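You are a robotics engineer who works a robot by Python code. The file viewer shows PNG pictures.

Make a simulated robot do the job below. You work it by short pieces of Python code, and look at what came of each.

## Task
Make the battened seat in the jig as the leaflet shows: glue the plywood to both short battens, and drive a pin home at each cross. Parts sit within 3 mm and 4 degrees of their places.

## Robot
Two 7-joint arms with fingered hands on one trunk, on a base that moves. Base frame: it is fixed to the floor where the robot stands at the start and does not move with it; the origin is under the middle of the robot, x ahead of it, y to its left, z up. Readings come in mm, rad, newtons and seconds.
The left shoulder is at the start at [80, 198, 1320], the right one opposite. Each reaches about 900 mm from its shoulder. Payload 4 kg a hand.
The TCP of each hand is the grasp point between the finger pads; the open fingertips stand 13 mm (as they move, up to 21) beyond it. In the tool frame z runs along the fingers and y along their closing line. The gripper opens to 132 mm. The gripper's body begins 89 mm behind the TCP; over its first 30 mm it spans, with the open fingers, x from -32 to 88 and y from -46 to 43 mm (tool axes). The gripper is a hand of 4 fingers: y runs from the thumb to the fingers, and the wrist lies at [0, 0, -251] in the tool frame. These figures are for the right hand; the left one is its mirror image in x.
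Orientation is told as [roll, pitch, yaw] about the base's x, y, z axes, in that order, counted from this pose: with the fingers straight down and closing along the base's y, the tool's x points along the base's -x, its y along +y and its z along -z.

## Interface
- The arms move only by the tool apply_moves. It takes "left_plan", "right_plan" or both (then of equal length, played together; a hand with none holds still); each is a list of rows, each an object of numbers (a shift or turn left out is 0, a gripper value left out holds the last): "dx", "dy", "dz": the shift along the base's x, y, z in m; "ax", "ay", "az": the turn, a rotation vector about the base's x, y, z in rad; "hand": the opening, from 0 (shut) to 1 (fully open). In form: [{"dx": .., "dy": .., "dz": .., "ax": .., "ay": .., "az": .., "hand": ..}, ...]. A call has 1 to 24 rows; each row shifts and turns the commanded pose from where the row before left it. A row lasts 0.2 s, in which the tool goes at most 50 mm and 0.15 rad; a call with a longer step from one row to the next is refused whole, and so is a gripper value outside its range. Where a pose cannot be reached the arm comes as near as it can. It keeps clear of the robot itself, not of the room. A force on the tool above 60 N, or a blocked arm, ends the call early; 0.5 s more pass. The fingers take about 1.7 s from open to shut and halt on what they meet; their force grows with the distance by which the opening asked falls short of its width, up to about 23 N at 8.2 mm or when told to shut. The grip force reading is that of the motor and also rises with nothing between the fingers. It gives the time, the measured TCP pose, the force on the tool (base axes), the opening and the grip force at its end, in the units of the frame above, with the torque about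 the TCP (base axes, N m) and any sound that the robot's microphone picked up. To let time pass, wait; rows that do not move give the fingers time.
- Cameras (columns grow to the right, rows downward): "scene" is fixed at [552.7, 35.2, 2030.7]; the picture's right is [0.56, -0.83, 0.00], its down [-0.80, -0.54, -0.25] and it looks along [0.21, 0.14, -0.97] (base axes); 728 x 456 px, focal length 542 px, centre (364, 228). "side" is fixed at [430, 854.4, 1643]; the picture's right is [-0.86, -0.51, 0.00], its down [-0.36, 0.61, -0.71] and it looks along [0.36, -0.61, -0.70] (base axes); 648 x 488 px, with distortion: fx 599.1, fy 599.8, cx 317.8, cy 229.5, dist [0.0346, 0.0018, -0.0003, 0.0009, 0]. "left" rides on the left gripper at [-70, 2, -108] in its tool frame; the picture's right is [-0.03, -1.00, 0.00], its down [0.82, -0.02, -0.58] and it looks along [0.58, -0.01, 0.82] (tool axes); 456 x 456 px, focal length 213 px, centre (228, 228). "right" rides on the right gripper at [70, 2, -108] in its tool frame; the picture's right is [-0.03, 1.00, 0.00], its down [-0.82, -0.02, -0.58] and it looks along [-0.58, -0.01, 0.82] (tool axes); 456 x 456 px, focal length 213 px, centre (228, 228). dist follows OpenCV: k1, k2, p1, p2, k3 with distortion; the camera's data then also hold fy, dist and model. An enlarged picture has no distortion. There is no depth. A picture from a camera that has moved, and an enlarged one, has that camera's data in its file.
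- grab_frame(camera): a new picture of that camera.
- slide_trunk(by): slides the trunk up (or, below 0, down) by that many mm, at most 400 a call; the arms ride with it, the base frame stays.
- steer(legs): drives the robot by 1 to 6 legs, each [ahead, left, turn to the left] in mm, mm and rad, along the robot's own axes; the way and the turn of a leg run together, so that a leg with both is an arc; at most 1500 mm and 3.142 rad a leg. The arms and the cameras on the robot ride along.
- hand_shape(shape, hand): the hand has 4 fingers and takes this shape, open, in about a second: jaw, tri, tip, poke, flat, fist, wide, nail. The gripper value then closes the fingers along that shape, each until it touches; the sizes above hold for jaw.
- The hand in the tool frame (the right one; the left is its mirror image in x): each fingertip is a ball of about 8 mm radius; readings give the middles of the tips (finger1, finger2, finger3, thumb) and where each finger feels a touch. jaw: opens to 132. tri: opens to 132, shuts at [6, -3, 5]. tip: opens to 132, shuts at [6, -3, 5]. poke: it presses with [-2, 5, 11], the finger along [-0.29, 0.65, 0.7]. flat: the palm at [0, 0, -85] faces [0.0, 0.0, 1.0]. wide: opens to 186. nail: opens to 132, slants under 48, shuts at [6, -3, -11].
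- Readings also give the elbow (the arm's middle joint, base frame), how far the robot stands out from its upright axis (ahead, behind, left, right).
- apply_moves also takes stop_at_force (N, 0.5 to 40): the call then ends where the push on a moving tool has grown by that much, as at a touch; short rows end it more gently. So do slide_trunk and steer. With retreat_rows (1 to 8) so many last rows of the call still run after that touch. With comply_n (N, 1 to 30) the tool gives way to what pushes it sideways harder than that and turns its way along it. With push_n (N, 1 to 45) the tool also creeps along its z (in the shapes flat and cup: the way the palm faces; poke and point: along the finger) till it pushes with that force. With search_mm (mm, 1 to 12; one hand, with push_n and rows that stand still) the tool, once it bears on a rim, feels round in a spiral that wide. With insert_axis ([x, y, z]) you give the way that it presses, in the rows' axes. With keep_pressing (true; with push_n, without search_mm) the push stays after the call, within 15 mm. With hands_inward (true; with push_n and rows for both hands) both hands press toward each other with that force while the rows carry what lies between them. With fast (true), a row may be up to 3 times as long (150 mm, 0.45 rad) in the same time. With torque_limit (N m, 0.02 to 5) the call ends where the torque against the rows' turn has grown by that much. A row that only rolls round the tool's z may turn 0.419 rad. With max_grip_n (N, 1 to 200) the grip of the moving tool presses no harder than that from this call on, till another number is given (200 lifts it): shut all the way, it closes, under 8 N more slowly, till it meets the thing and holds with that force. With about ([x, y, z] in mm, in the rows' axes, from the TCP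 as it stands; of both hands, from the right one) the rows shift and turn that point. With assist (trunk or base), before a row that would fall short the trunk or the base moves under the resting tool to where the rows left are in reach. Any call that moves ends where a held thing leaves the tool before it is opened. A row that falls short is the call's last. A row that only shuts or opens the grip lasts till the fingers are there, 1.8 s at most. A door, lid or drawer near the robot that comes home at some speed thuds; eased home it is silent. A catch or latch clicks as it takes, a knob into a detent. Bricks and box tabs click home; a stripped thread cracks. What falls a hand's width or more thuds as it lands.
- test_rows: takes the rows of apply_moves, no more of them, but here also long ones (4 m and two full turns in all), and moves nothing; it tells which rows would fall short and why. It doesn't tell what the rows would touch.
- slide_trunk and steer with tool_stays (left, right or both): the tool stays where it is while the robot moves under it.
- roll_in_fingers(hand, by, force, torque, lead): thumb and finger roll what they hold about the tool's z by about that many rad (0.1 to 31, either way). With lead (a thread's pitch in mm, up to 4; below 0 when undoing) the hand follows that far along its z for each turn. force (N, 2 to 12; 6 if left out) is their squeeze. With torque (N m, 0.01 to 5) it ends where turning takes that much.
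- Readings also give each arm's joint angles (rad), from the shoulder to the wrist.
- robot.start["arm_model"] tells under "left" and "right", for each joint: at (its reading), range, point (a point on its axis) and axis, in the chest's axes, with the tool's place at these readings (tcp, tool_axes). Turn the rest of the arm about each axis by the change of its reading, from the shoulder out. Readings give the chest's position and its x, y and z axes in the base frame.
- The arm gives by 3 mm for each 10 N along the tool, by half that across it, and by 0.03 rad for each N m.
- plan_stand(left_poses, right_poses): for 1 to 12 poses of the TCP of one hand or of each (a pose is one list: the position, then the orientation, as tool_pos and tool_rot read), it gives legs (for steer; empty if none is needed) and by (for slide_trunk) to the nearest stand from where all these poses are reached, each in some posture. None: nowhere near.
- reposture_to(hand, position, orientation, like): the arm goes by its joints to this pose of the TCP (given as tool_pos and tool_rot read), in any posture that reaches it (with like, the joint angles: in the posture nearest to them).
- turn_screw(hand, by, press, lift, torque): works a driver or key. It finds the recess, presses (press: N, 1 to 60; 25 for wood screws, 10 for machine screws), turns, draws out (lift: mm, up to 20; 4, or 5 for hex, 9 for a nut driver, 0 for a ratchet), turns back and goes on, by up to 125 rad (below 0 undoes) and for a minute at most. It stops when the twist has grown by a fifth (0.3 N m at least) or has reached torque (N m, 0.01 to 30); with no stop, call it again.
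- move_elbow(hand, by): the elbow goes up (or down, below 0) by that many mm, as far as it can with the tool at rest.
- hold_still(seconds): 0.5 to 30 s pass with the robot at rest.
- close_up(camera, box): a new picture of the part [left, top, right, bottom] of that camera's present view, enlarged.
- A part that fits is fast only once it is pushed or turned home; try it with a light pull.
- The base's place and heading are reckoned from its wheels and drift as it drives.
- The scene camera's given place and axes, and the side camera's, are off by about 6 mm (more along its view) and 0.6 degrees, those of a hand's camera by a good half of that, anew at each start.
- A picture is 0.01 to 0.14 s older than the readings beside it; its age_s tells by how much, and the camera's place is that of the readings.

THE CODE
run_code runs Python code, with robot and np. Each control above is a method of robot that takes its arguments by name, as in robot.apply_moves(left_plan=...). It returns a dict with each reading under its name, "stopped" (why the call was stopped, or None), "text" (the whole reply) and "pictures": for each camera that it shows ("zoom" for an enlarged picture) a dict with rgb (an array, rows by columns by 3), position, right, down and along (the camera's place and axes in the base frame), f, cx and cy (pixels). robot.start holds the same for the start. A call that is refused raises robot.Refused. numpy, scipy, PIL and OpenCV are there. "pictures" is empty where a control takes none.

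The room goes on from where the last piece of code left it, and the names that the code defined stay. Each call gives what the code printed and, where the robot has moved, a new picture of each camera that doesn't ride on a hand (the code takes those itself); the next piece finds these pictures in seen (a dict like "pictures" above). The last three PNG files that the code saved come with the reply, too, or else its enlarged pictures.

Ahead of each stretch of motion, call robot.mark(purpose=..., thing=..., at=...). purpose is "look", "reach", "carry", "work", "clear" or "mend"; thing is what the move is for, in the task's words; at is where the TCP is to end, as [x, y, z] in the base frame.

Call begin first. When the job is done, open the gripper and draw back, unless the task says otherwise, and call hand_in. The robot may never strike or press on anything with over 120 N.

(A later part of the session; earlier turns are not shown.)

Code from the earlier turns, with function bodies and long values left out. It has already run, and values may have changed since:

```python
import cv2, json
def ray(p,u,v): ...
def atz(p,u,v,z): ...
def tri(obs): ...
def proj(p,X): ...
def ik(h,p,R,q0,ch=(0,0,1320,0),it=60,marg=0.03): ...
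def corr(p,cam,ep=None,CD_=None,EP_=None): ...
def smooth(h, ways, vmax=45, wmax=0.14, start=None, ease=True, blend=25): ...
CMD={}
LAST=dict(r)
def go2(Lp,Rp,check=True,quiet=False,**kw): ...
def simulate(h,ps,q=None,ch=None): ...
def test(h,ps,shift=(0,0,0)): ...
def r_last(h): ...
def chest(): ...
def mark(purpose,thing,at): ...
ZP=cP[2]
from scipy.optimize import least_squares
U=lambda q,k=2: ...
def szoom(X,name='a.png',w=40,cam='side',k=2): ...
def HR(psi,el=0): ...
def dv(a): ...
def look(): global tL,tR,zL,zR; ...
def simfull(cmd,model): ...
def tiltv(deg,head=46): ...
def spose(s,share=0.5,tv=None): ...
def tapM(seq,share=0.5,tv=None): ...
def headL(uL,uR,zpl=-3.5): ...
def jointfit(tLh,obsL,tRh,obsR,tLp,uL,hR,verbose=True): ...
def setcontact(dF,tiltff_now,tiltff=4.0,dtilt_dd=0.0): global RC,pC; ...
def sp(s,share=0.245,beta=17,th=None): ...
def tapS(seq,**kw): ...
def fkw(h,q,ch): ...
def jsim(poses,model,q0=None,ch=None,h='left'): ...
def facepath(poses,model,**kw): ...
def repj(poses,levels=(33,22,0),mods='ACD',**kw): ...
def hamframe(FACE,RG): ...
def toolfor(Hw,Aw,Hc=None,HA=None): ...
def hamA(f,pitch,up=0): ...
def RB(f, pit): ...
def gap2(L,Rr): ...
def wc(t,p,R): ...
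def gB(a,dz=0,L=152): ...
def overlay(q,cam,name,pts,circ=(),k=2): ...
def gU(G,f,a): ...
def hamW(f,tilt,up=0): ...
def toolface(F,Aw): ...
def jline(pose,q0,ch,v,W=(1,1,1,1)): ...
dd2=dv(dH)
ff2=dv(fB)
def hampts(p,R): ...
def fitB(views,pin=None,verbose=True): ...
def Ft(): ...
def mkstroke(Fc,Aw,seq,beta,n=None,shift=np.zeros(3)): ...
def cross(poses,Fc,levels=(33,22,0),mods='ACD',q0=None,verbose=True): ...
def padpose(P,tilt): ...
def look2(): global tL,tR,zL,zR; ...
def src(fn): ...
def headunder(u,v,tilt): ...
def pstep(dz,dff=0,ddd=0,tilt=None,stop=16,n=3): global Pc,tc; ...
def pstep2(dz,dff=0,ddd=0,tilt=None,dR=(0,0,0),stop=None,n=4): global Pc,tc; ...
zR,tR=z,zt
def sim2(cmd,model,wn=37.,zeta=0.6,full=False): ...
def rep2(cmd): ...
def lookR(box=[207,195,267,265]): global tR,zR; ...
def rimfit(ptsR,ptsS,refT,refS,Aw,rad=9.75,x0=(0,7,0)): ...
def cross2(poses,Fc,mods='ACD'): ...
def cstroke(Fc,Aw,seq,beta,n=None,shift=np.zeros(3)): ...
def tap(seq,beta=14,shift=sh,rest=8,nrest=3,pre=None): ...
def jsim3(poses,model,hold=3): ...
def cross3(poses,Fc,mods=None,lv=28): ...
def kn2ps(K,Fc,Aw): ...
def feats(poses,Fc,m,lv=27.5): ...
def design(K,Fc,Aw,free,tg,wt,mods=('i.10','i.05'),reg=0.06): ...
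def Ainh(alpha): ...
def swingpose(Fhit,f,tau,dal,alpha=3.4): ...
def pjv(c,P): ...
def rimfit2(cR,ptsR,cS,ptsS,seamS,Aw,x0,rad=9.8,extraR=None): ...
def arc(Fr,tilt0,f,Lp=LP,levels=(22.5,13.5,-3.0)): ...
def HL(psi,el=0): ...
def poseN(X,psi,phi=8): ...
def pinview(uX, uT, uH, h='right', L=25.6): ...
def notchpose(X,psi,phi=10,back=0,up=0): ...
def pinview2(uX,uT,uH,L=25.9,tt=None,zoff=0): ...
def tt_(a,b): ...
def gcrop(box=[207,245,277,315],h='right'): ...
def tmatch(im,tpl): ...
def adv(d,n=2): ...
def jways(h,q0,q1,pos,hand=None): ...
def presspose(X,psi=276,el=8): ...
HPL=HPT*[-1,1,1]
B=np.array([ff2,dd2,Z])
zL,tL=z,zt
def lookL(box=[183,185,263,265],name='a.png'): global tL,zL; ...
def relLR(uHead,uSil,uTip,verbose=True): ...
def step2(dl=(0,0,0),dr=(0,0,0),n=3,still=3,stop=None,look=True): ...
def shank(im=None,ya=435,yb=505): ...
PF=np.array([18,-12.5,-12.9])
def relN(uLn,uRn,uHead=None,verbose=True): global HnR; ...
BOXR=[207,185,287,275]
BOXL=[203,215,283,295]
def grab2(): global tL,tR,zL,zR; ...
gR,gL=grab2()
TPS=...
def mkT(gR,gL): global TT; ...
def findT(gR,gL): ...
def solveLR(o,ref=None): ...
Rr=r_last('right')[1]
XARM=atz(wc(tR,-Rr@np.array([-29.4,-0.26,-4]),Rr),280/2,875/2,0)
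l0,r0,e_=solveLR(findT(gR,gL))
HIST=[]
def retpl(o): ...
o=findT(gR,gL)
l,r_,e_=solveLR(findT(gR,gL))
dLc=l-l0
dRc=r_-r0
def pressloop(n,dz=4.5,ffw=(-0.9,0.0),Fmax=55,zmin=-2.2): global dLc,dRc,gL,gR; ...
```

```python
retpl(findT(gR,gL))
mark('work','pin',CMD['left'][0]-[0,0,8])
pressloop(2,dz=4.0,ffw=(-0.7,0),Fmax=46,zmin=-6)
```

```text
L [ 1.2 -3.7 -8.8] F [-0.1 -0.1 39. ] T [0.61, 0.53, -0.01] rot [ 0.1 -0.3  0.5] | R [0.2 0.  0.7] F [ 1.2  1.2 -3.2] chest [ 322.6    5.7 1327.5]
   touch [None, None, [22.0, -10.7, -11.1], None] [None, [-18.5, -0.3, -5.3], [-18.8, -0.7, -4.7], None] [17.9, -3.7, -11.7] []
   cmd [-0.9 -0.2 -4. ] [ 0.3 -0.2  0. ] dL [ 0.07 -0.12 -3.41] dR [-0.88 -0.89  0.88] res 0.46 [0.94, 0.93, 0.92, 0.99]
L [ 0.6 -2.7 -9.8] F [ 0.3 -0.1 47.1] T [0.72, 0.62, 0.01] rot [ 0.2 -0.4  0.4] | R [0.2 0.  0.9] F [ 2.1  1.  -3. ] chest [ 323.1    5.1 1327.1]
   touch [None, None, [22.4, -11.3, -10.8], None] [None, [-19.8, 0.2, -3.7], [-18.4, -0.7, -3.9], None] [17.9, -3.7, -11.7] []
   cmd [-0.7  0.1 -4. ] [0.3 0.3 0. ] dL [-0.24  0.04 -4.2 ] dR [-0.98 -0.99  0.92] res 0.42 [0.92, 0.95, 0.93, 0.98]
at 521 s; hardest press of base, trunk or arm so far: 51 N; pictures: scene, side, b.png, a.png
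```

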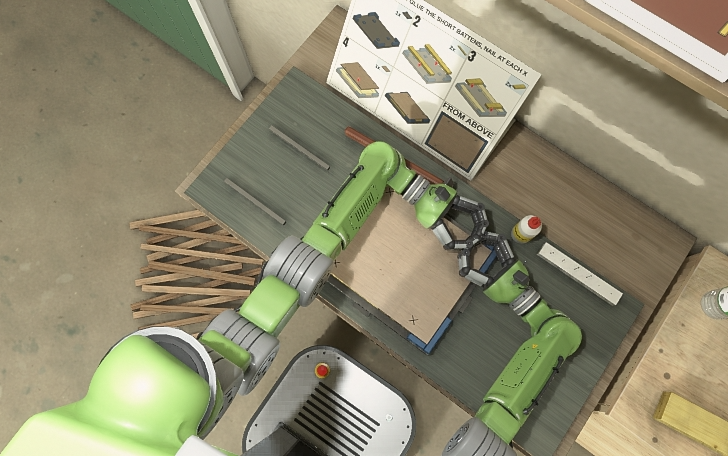

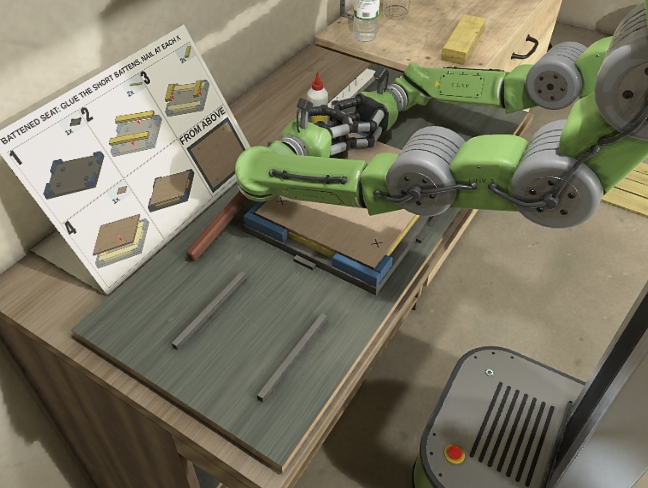

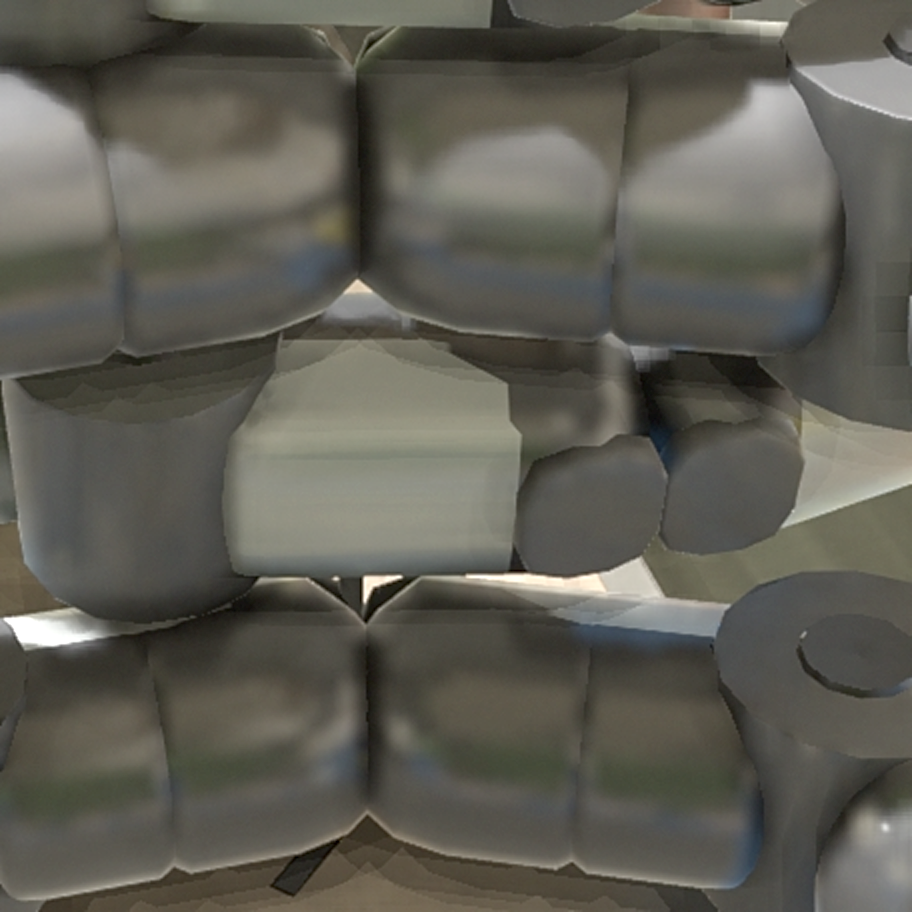

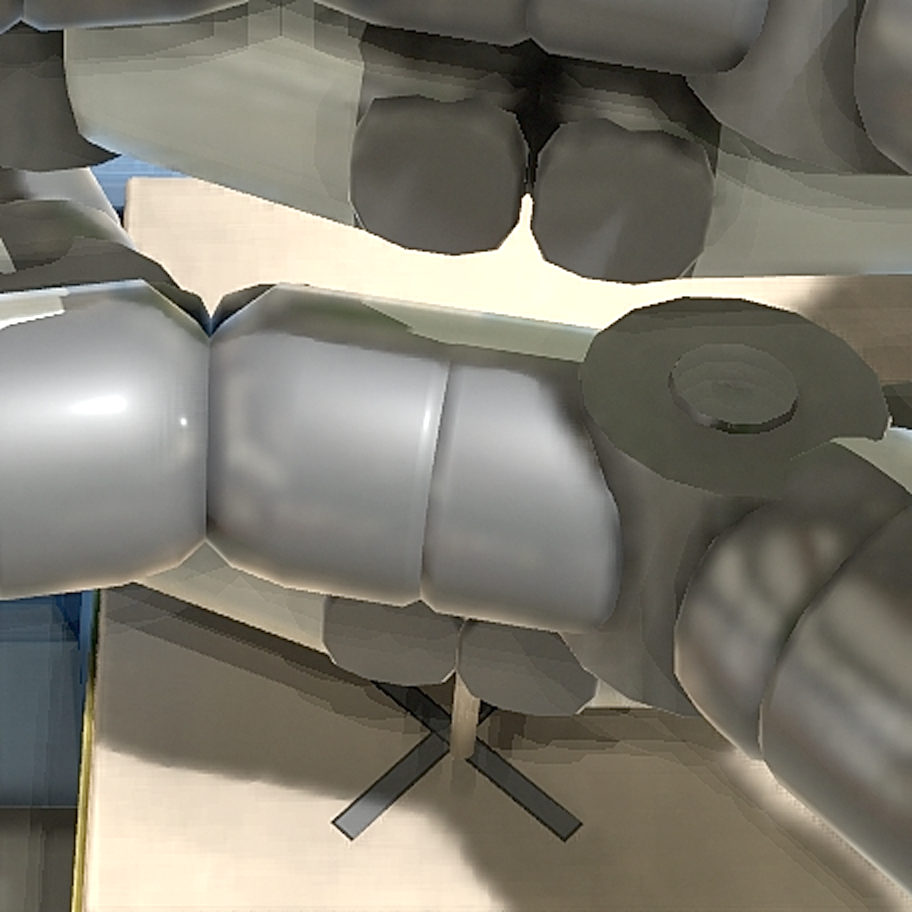

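```python
retpl(findT(gR,gL))
r,fl,fr=step2((-0.5,0,-3.3),(0.4,0.2,-3.0),n=2,still=4,look=False);gR,gL=grab2();o=findT(gR,gL);l,r_,e_=solveLR(o);print((l-l0).round(2),(r_-r0).round(2))
tot=np.sum([h[0] for h in HIST],axis=0)+[-0.5,0,-3.3];print('total cmd',tot, 'right',np.sum([h[1] for h in HIST],axis=0))
```

```text
L [  1.1  -2.2 -10.5] F [-0.2  0.1 50.9] T [0.82, 0.65, 0.01] rot [ 0.5 -0.3  0.7] | R [-0.4 -0.7 -0.3] F [ 2.2 -0.5 -0.1] chest [ 322.6    5.  1327.2]
   touch [None, None, [22.6, -10.6, -11.0], None] [None, [-20.6, -0.1, -4.5], [-17.6, -1.4, -4.5], None] [17.9, -3.7, -11.7] []
[-0.06  0.78 -4.65] [-0.66 -0.34  0.47]
total cmd [ -5.61175005  -1.24515264 -26.5       ] right [1.83761098 0.63197248 0.        ]
at 523 s; hardest press of base, trunk or arm so far: 51 N; pictures: scene, side, b.png, a.png
```

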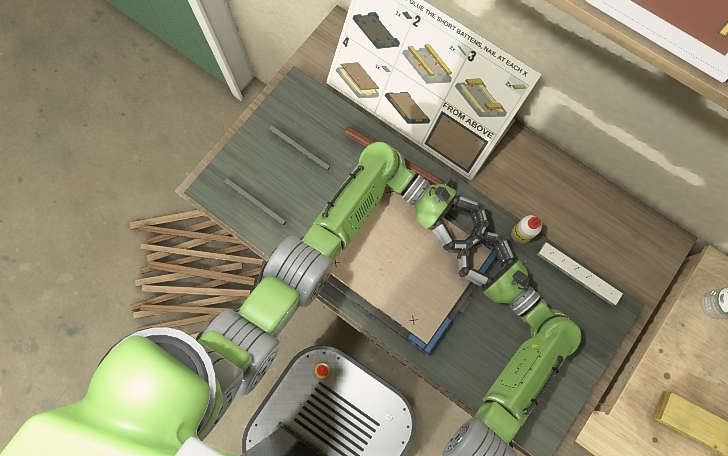

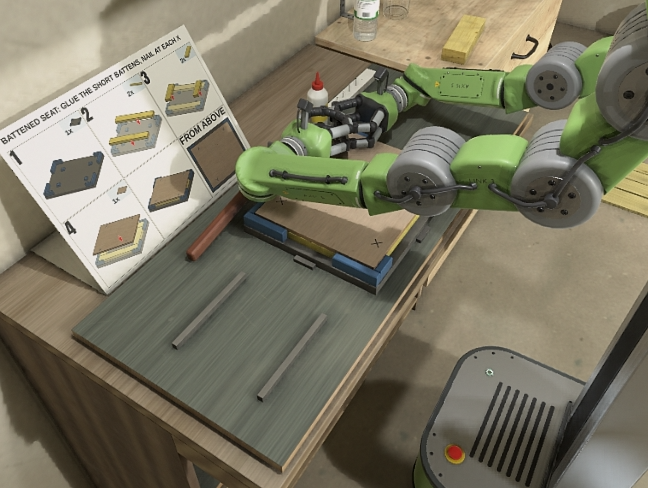

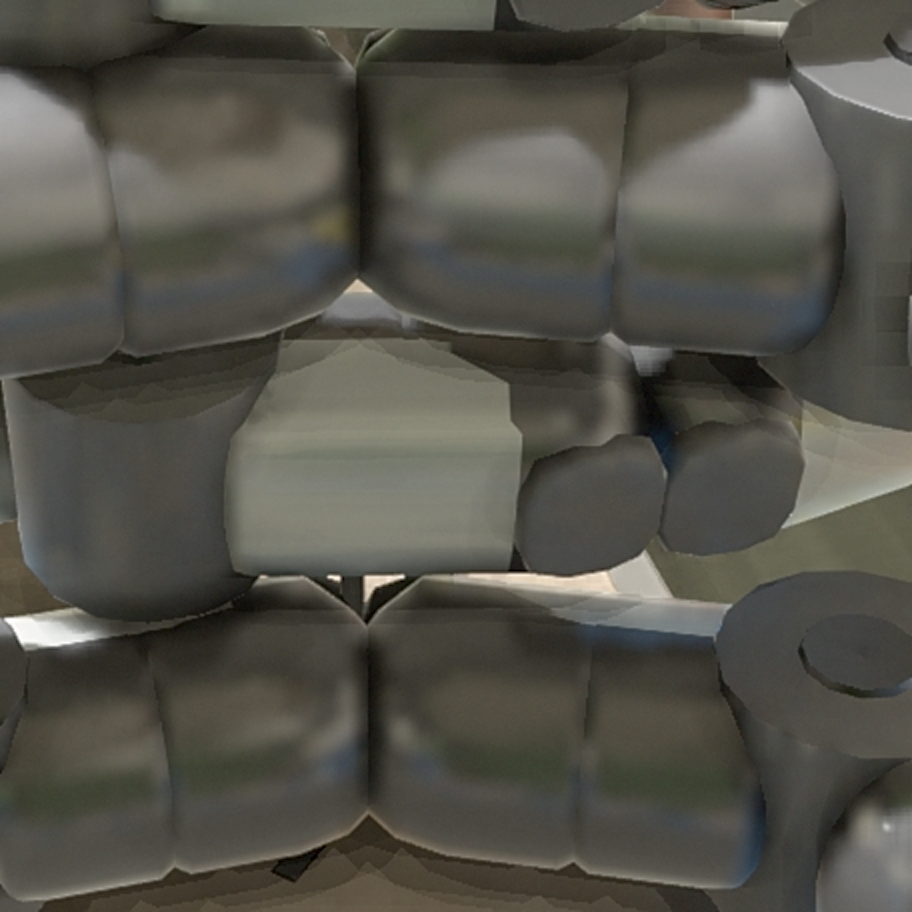

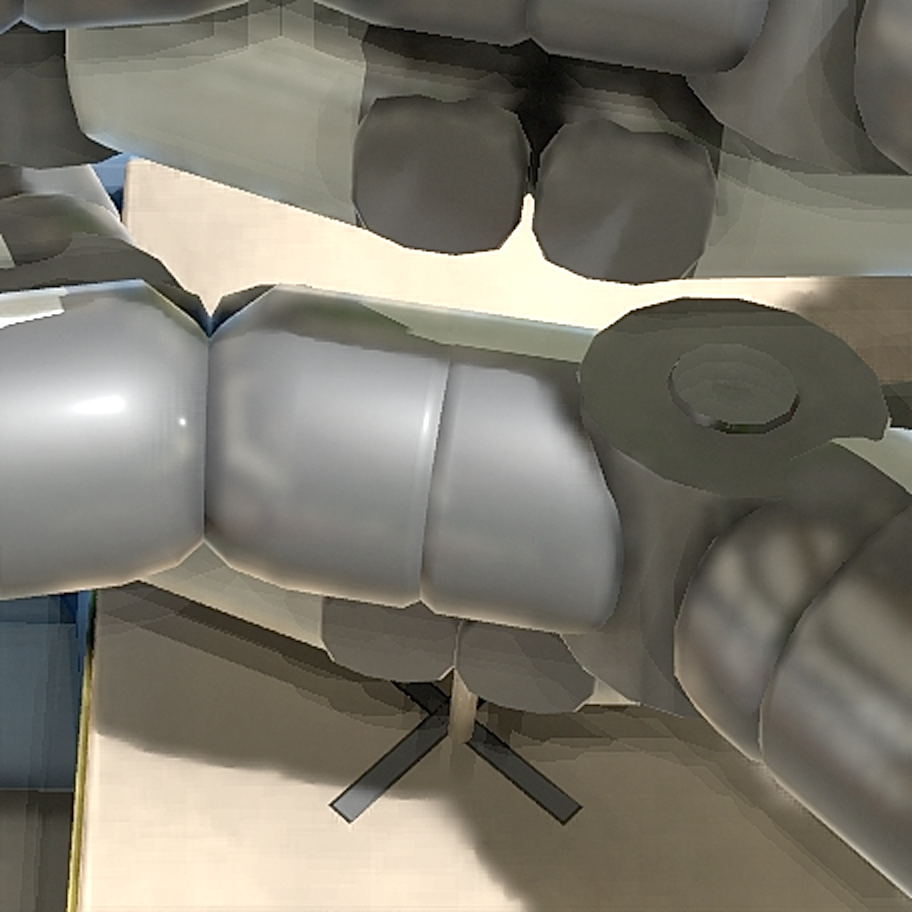

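```python
pl,Rl=CMD['left'];pr_,Rr=CMD['right']
un=np.array([6.0,1.2,27.5])@B
Lp=[(pl,Rl,0.0)]*2+[(pl+un*u,Rl,0.0) for u in(.15,.4,.65,.85,1)]+[(pl+un-d*dv(267)+[0,0,h],Rl,0.0) for d,h in((4,.5),(14,2),(28,6),(38,10),(42,12))]
Rp=[(pr_+[0,0,1],Rr,0.05)]*2+[(pr_+[0,0,1.5]-1.0*ff2*u,Rr,0.05) for u in(.2,.4,.6,.8,1)]+[(pr_+[0,0,2+h]-ff2-d*dd2,Rr,0.05) for d,h in((3,0),(9,1),(16,2),(20,3),(21,3))]
mark('clear','pin',Rp[-1][0])
r=go2(Lp,Rp,check=False)
lookR([207,175,267,245]);lookL([198,170,268,240])
```

```text
t 525.6 stopped: None
  left [895.3, 23.1, 974.3] [ -0.1 -82.  -93.1] F [0.8, 0.2, 0.6] T [-0.01, 0.03, -0.02] gap 0.1 grip 11.1 q [0.12, 0.307, 0.756, 0.272, 2.119, -2.117, 0.463]
  right [877.7, -20.0, 945.8] [-112.8   89.6  143. ] F [-0.2, 0.4, 0.0] T [0.02, 0.0, 0.02] gap 7.1 grip 0.0 q [0.192, -0.084, 0.853, 0.525, 2.166, -1.826, 0.302]
  >> left joints allow a turn about the tool's z of: [3.665, -2.618] | right joints allow a turn about the tool's z of: [2.793, -3.316] | hardest press of base, trunk or arm so far: 51 N | stops so far: 2
   left read-cmd [-5.7 -1.3  3.2] meanF None touch None
   right read-cmd [-0.5 -2.   0.1] meanF None touch None
at 526 s; hardest press of base, trunk or arm so far: 51 N; pictures: scene, side, b.png, a.png
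```

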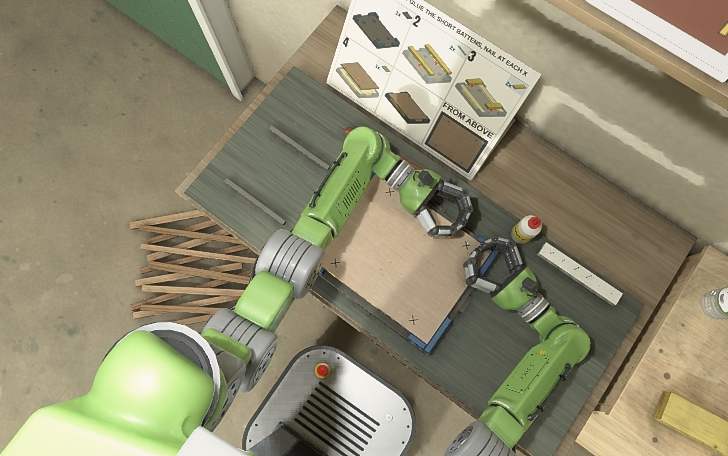

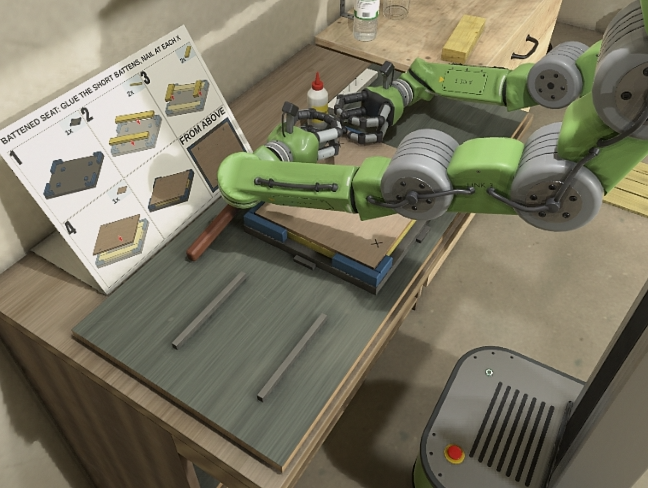

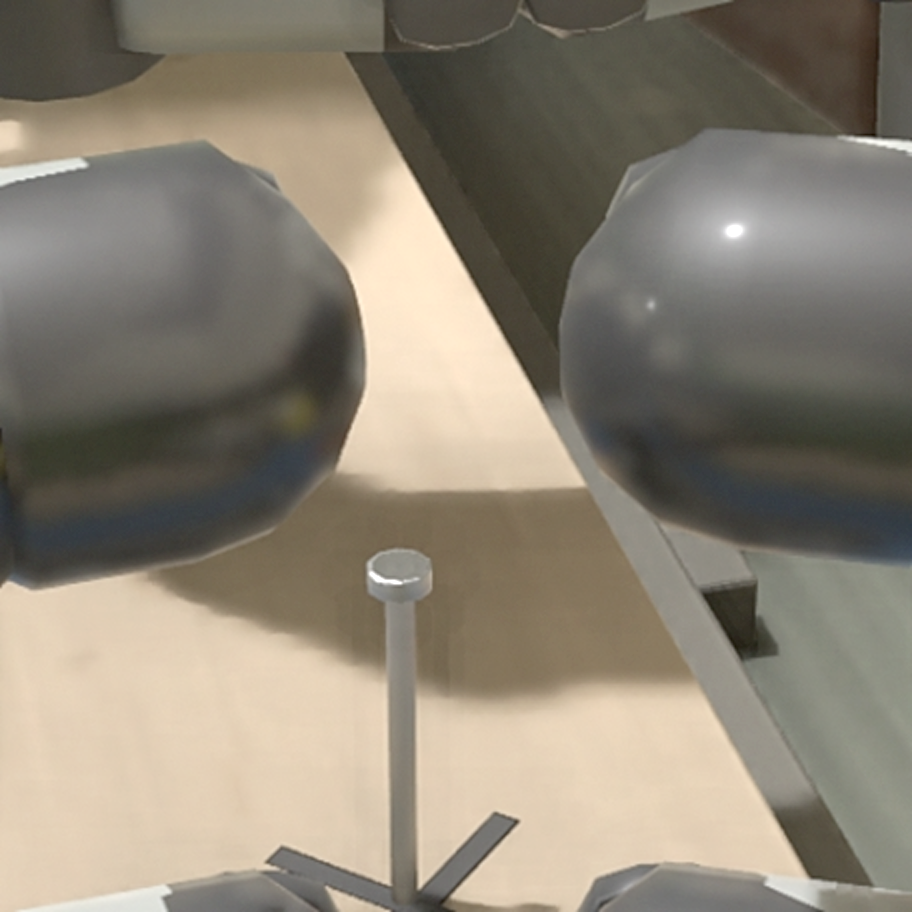

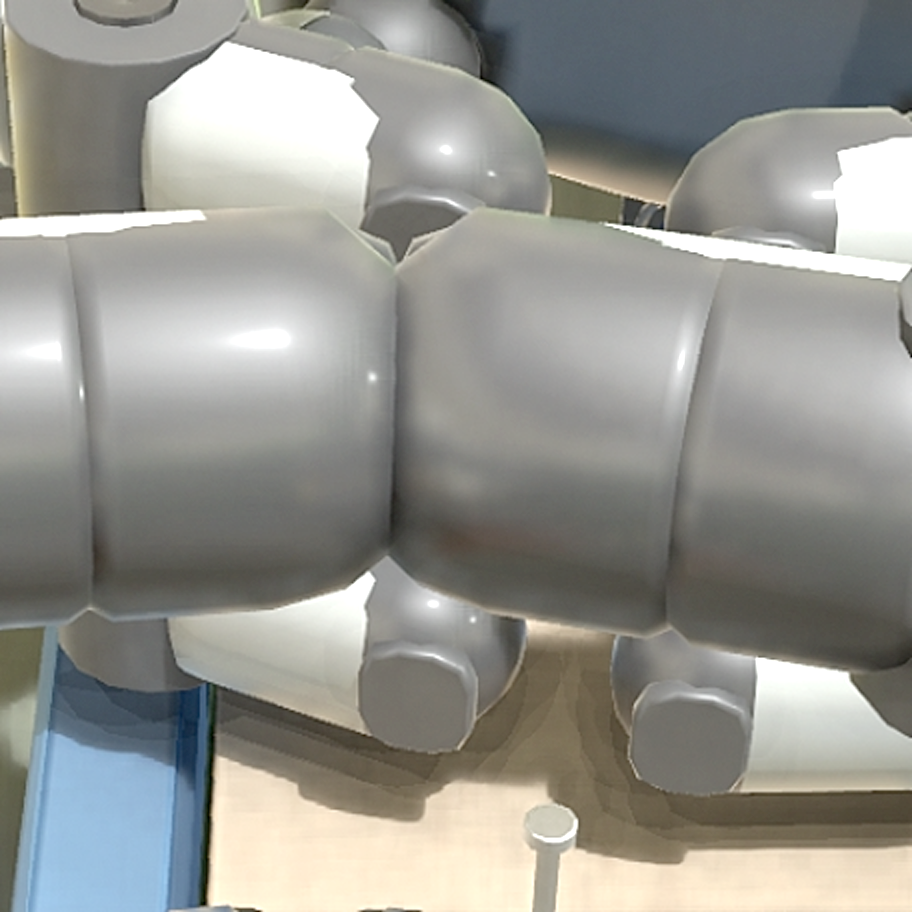

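```python
Rr=r_last('right')[1];Rl=r_last('left')[1]
cR=wc(tR,r_last('right')[0],Rr);Xb=atz(cR,405/2,903/2,ZP);o,d=ray(cR,399/2,568/2)
for h_ in(21.5,22.5,23.5): print(h_,(B@(atz(cR,399/2,568/2,ZP+h_)-Xb)).round(2))
wl=r_last('left')[0]-251*Rl[:,2];wr=r_last('right')[0]-251*Rr[:,2];print(wl,wr)
zs=szoom(wl+[0,-60,0],'a.png',w=170,cam='side');zs2=szoom(wr+[20,80,0],'b.png',w=150,cam='side');zs3=szoom(np.array([900,-230,880.]),'c.png',w=240,cam='scene')
```

```text
21.5 [ 0.26  1.89 21.5 ]
22.5 [ 0.26  0.32 22.5 ]
23.5 [ 0.26 -1.24 23.5 ]
[ 906.17677653  268.12341995 1009.02606101] [ 813.74055919 -266.61144927  945.14010112]
at 526 s; hardest press of base, trunk or arm so far: 51 N; pictures: a.png, b.png, c.png
```

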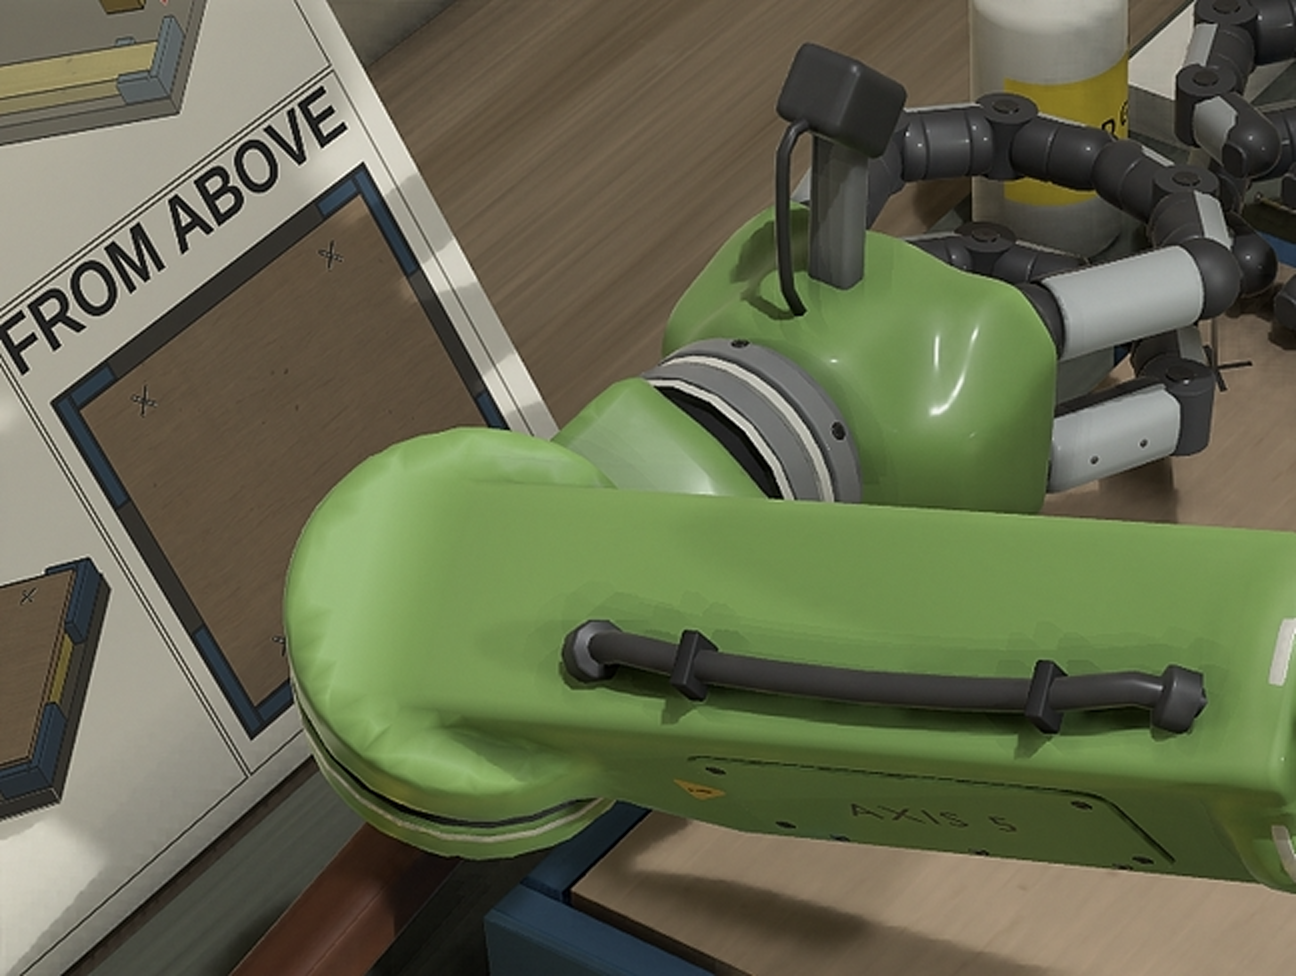

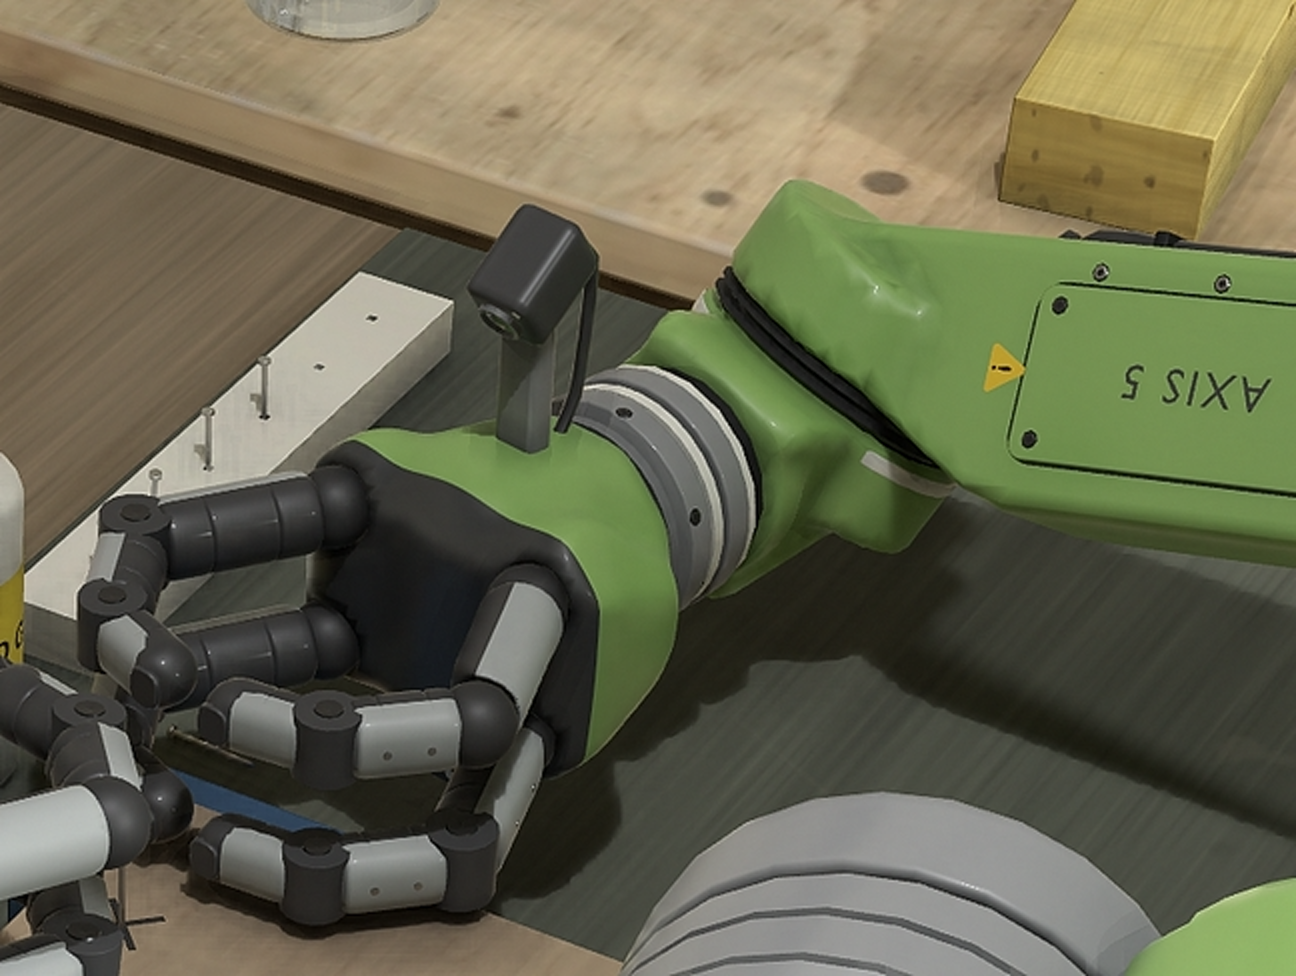

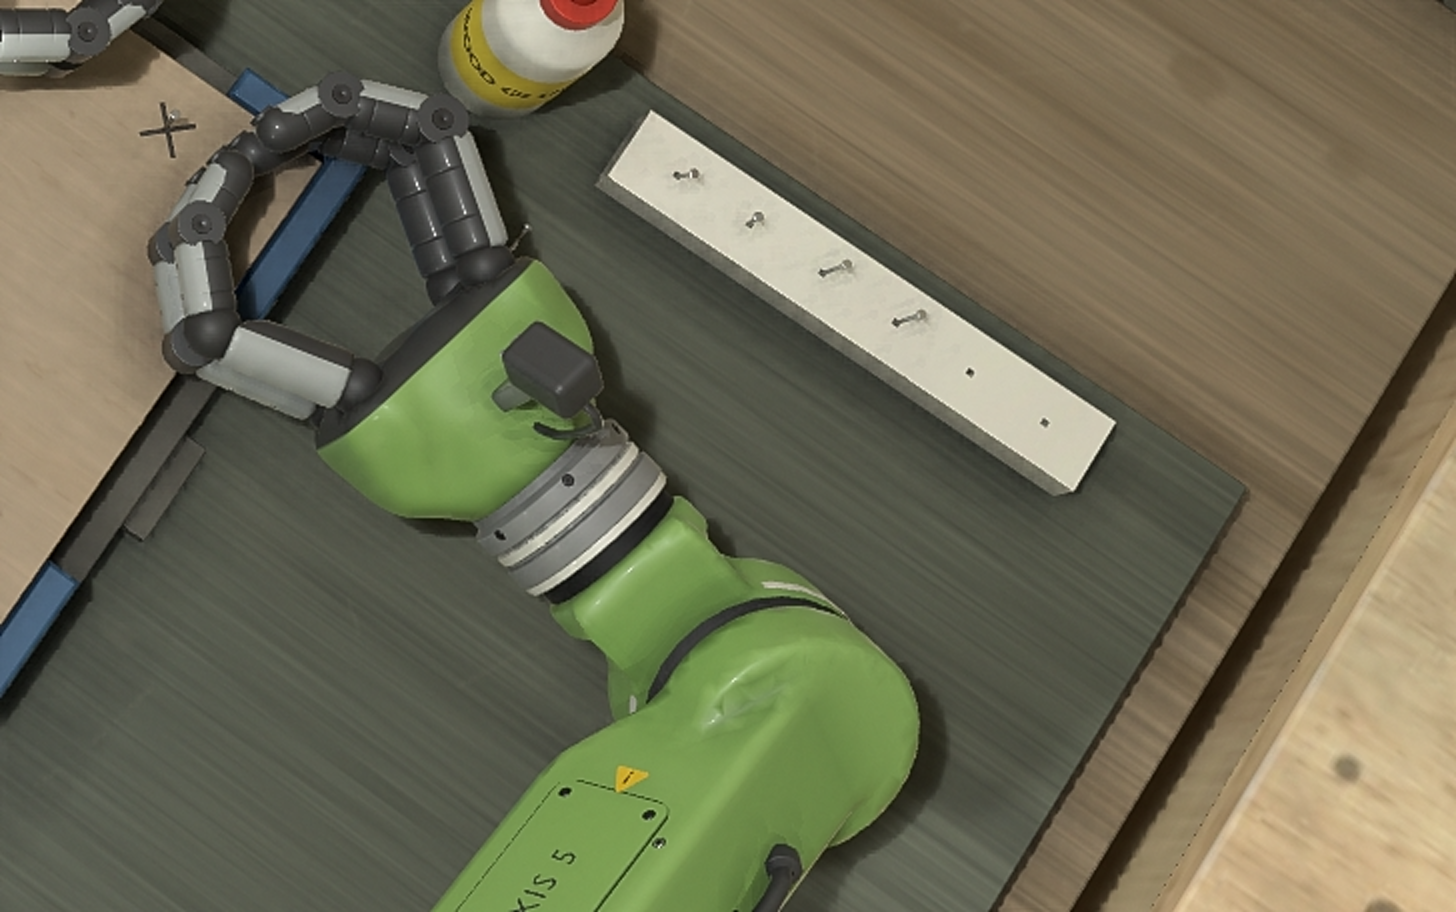

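```python
c1=corr(zs3,'scene');c2=corr(zs2,'side')
for n,(a,b,c_,d_) in {'N3':((895,322),(921,316),(265,416),(264,361)),'N2':((822,272),(846,266),(208,467),(208,412))}.items():
    Hh_=atz(c1,a[0]/2,a[1]/2,885.5);Hs_=atz(c2,c_[0]/2,c_[1]/2,885.5)
    P1_,e1=tri([(c1,a[0]/2,a[1]/2),(c2,c_[0]/2,c_[1]/2)]);P2_,e2=tri([(c1,b[0]/2,b[1]/2),(c2,d_[0]/2,d_[1]/2)]);print(n,Hh_.round(1),Hs_.round(1),P1_.round(1),(P2_-P1_).round(2))
ch=chest();print(ch)
N3h=np.array([974.0,-254.6,885.5])
CG=np.array([-18,0.3,-4.6])
for psi in(15,25,35,45):
  for el in(5,):
    R=HR(psi,el);p=N3h+[0,0,9.3]-R@CG;pre_=p-28*dv(psi)+[0,0,6]
    pr_,Rr=CMD['right']
    ps=smooth('right',[(pr_-30*dd2+[0,0,8],Rr,0.07),(np.array([885,-170,955.]),HR((76+psi)/2,4),0.07),(pre_,R,0.07),(p,R,0.07)])
    Q,E,M=simulate('right',ps);print(psi,len(ps),Q[-1].round(2),E.max().round(1),M.min().round(),'wrist',(p-251*R[:,2]).round(),test('right',ps)['text'][:60])
```

```text
N3 [ 973.  -254.3  885.5] [ 972.8 -254.8  885.5] [ 972.7 -254.3  885.8] [ 2.03 -2.73 14.57]
N2 [ 974.2 -224.4  885.5] [ 974.  -224.8  885.5] [ 973.9 -224.4  885.8] [ 1.55 -2.51 14.72]
(np.float64(328.7189494468854), np.float64(6.321351677463747), np.float64(1326.6000000000001), np.float64(0.5484916414220121))
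15 10 [ 0.38 -0.33  0.9   0.74  1.96 -0.74 -0.12] 0.0 35.0 wrist [ 738. -317.  934.] every row is in reach
right fingertips at the last pose, as 
25 9 [ 0.46 -0.2   0.86  0.63  1.96 -1.04 -0.  ] 0.0 50.0 wrist [ 753. -357.  934.] every row is in reach
right fingertips at the last pose, as 
35 8 [ 0.52 -0.01  0.76  0.51  1.99 -1.31  0.07] 0.0 65.0 wrist [ 774. -394.  934.] every row is in reach
right fingertips at the last pose, as 
45 8 [ 0.55  0.23  0.6   0.37  2.03 -1.56  0.11] 0.0 80.0 wrist [ 801. -427.  934.] every row is in reach
right fingertips at the last pose, as
at 526 s; hardest press of base, trunk or arm so far: 51 N; pictures: scene, side
```

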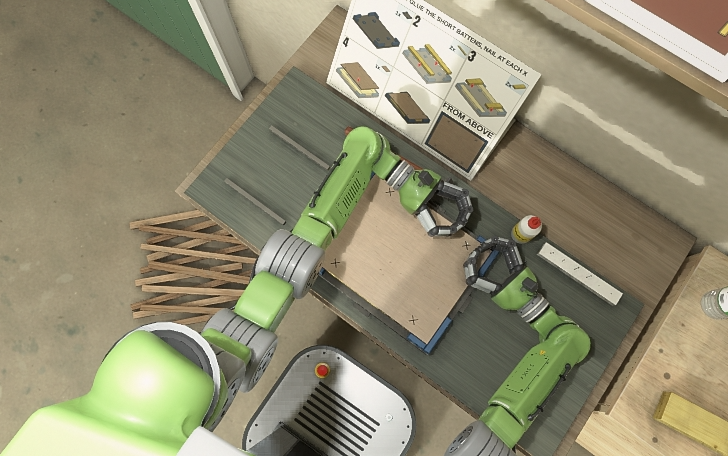

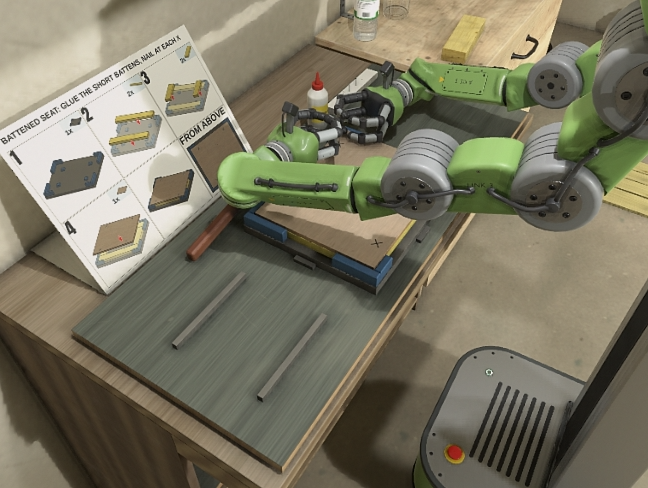

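```python
N3h=np.array([973.0,-254.5,885.5]);psiB=20
Rk=HR(psiB,6.5);pk=N3h+[0,0,9.8]+1.2*dv(psiB)+0.8*dv(psiB-90)-Rk@CG;pre_=pk-20*dv(psiB)+[0,0,2]
pr_,Rr=CMD['right']
Rp=smooth('right',[(pr_-30*dd2+[0,0,8],Rr,0.09,25),(np.array([890,-170,950.]),HR(48,5),0.09),(pre_-18*dv(psiB)+[0,0,8],Rk,0.09),(pre_,Rk,0.09,15)],vmax=40)
Q,E,M=simulate('right',Rp);print(len(Rp),Q[-1].round(2),E.max().round(1),M.min().round())
pl,Rl=CMD['left'];Rv_=HL(180,90);pw=np.array([835,285,975.]);q0=np.array(LAST['left_joint angles'])
q1,e1,_=ik('left',pw,Rv_,[0.2,0.3,0.8,0.8,1.0,-2.4,-0.9],ch);print(q1.round(2),e1)
pos=[(893,60,985),(882,105,990),(868,150,992),(855,195,990),(844,240,984),pw]
wL=jways('left',q0,q1,pos,0.09);wL[-1]=(pw,Rv_,0.09)
Lp=smooth('left',wL,vmax=40);Q,E,M=simulate('left',Lp);print(len(Lp),Q[-1].round(2),E.max().round(1),M.min().round())
print([((p+HPL@R.T)[:,2].min().round(),(p+HPL@R.T)[:,0].max().round()) for p,R,_ in Lp[::2]])
mark('reach','pin',pre_)
r=go2(Lp,Rp)
lookR([197,165,277,255]);zs=szoom(N3h+[0,0,10],'a.png',w=50,cam='side');zs3=szoom(N3h+[-10,0,10],'c.png',w=70,cam='scene')
```

```text
11 [ 0.46 -0.35  0.94  0.74  1.89 -0.92  0.02] 0.0 43.0
[ 0.18 -0.11  1.26  0.88  1.19 -2.75 -0.57] 0.0009233874978285015
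16 [ 0.18 -0.08  1.18  0.96  1.29 -2.85 -0.47] 0.0 101.0
[(np.float64(957.0), np.float64(952.0)), (np.float64(966.0), np.float64(966.0)), (np.float64(972.0), np.float64(970.0)), (np.float64(977.0), np.float64(964.0)), (np.float64(984.0), np.float64(948.0)), (np.float64(989.0), np.float64(926.0)), (np.float64(991.0), np.float64(901.0)), (np.float64(988.0), np.float64(877.0))]
t 529.2 stopped: None
  left [831.6, 287.0, 976.5] [  0.   -0.1 179.8] F [-1.1, -0.3, -0.6] T [0.0, -0.02, -0.02] gap 11.8 grip 0.0 q [0.178, -0.182, 1.33, 0.845, 1.103, -2.648, -0.656]
  right [963.9, -257.7, 912.7] [  -1.    83.8 -161.2] F [0.2, 0.0, -0.5] T [-0.01, 0.01, 0.0] gap 11.2 grip 0.1 q [0.461, -0.304, 0.845, 0.782, 1.908, -0.932, 0.005]
  >> left joints allow a turn about the tool's z of: [2.443, -3.84] | right joints allow a turn about the tool's z of: [3.316, -3.142] | hardest press of base, trunk or arm so far: 51 N | stops so far: 2
   left read-cmd [-6.5 -1.3  1.5] meanF None touch None
   right read-cmd [-0.1 -1.6 -2. ] meanF None touch None
at 529 s; hardest press of base, trunk or arm so far: 51 N; pictures: scene, side, b.png, a.png, c.png
```

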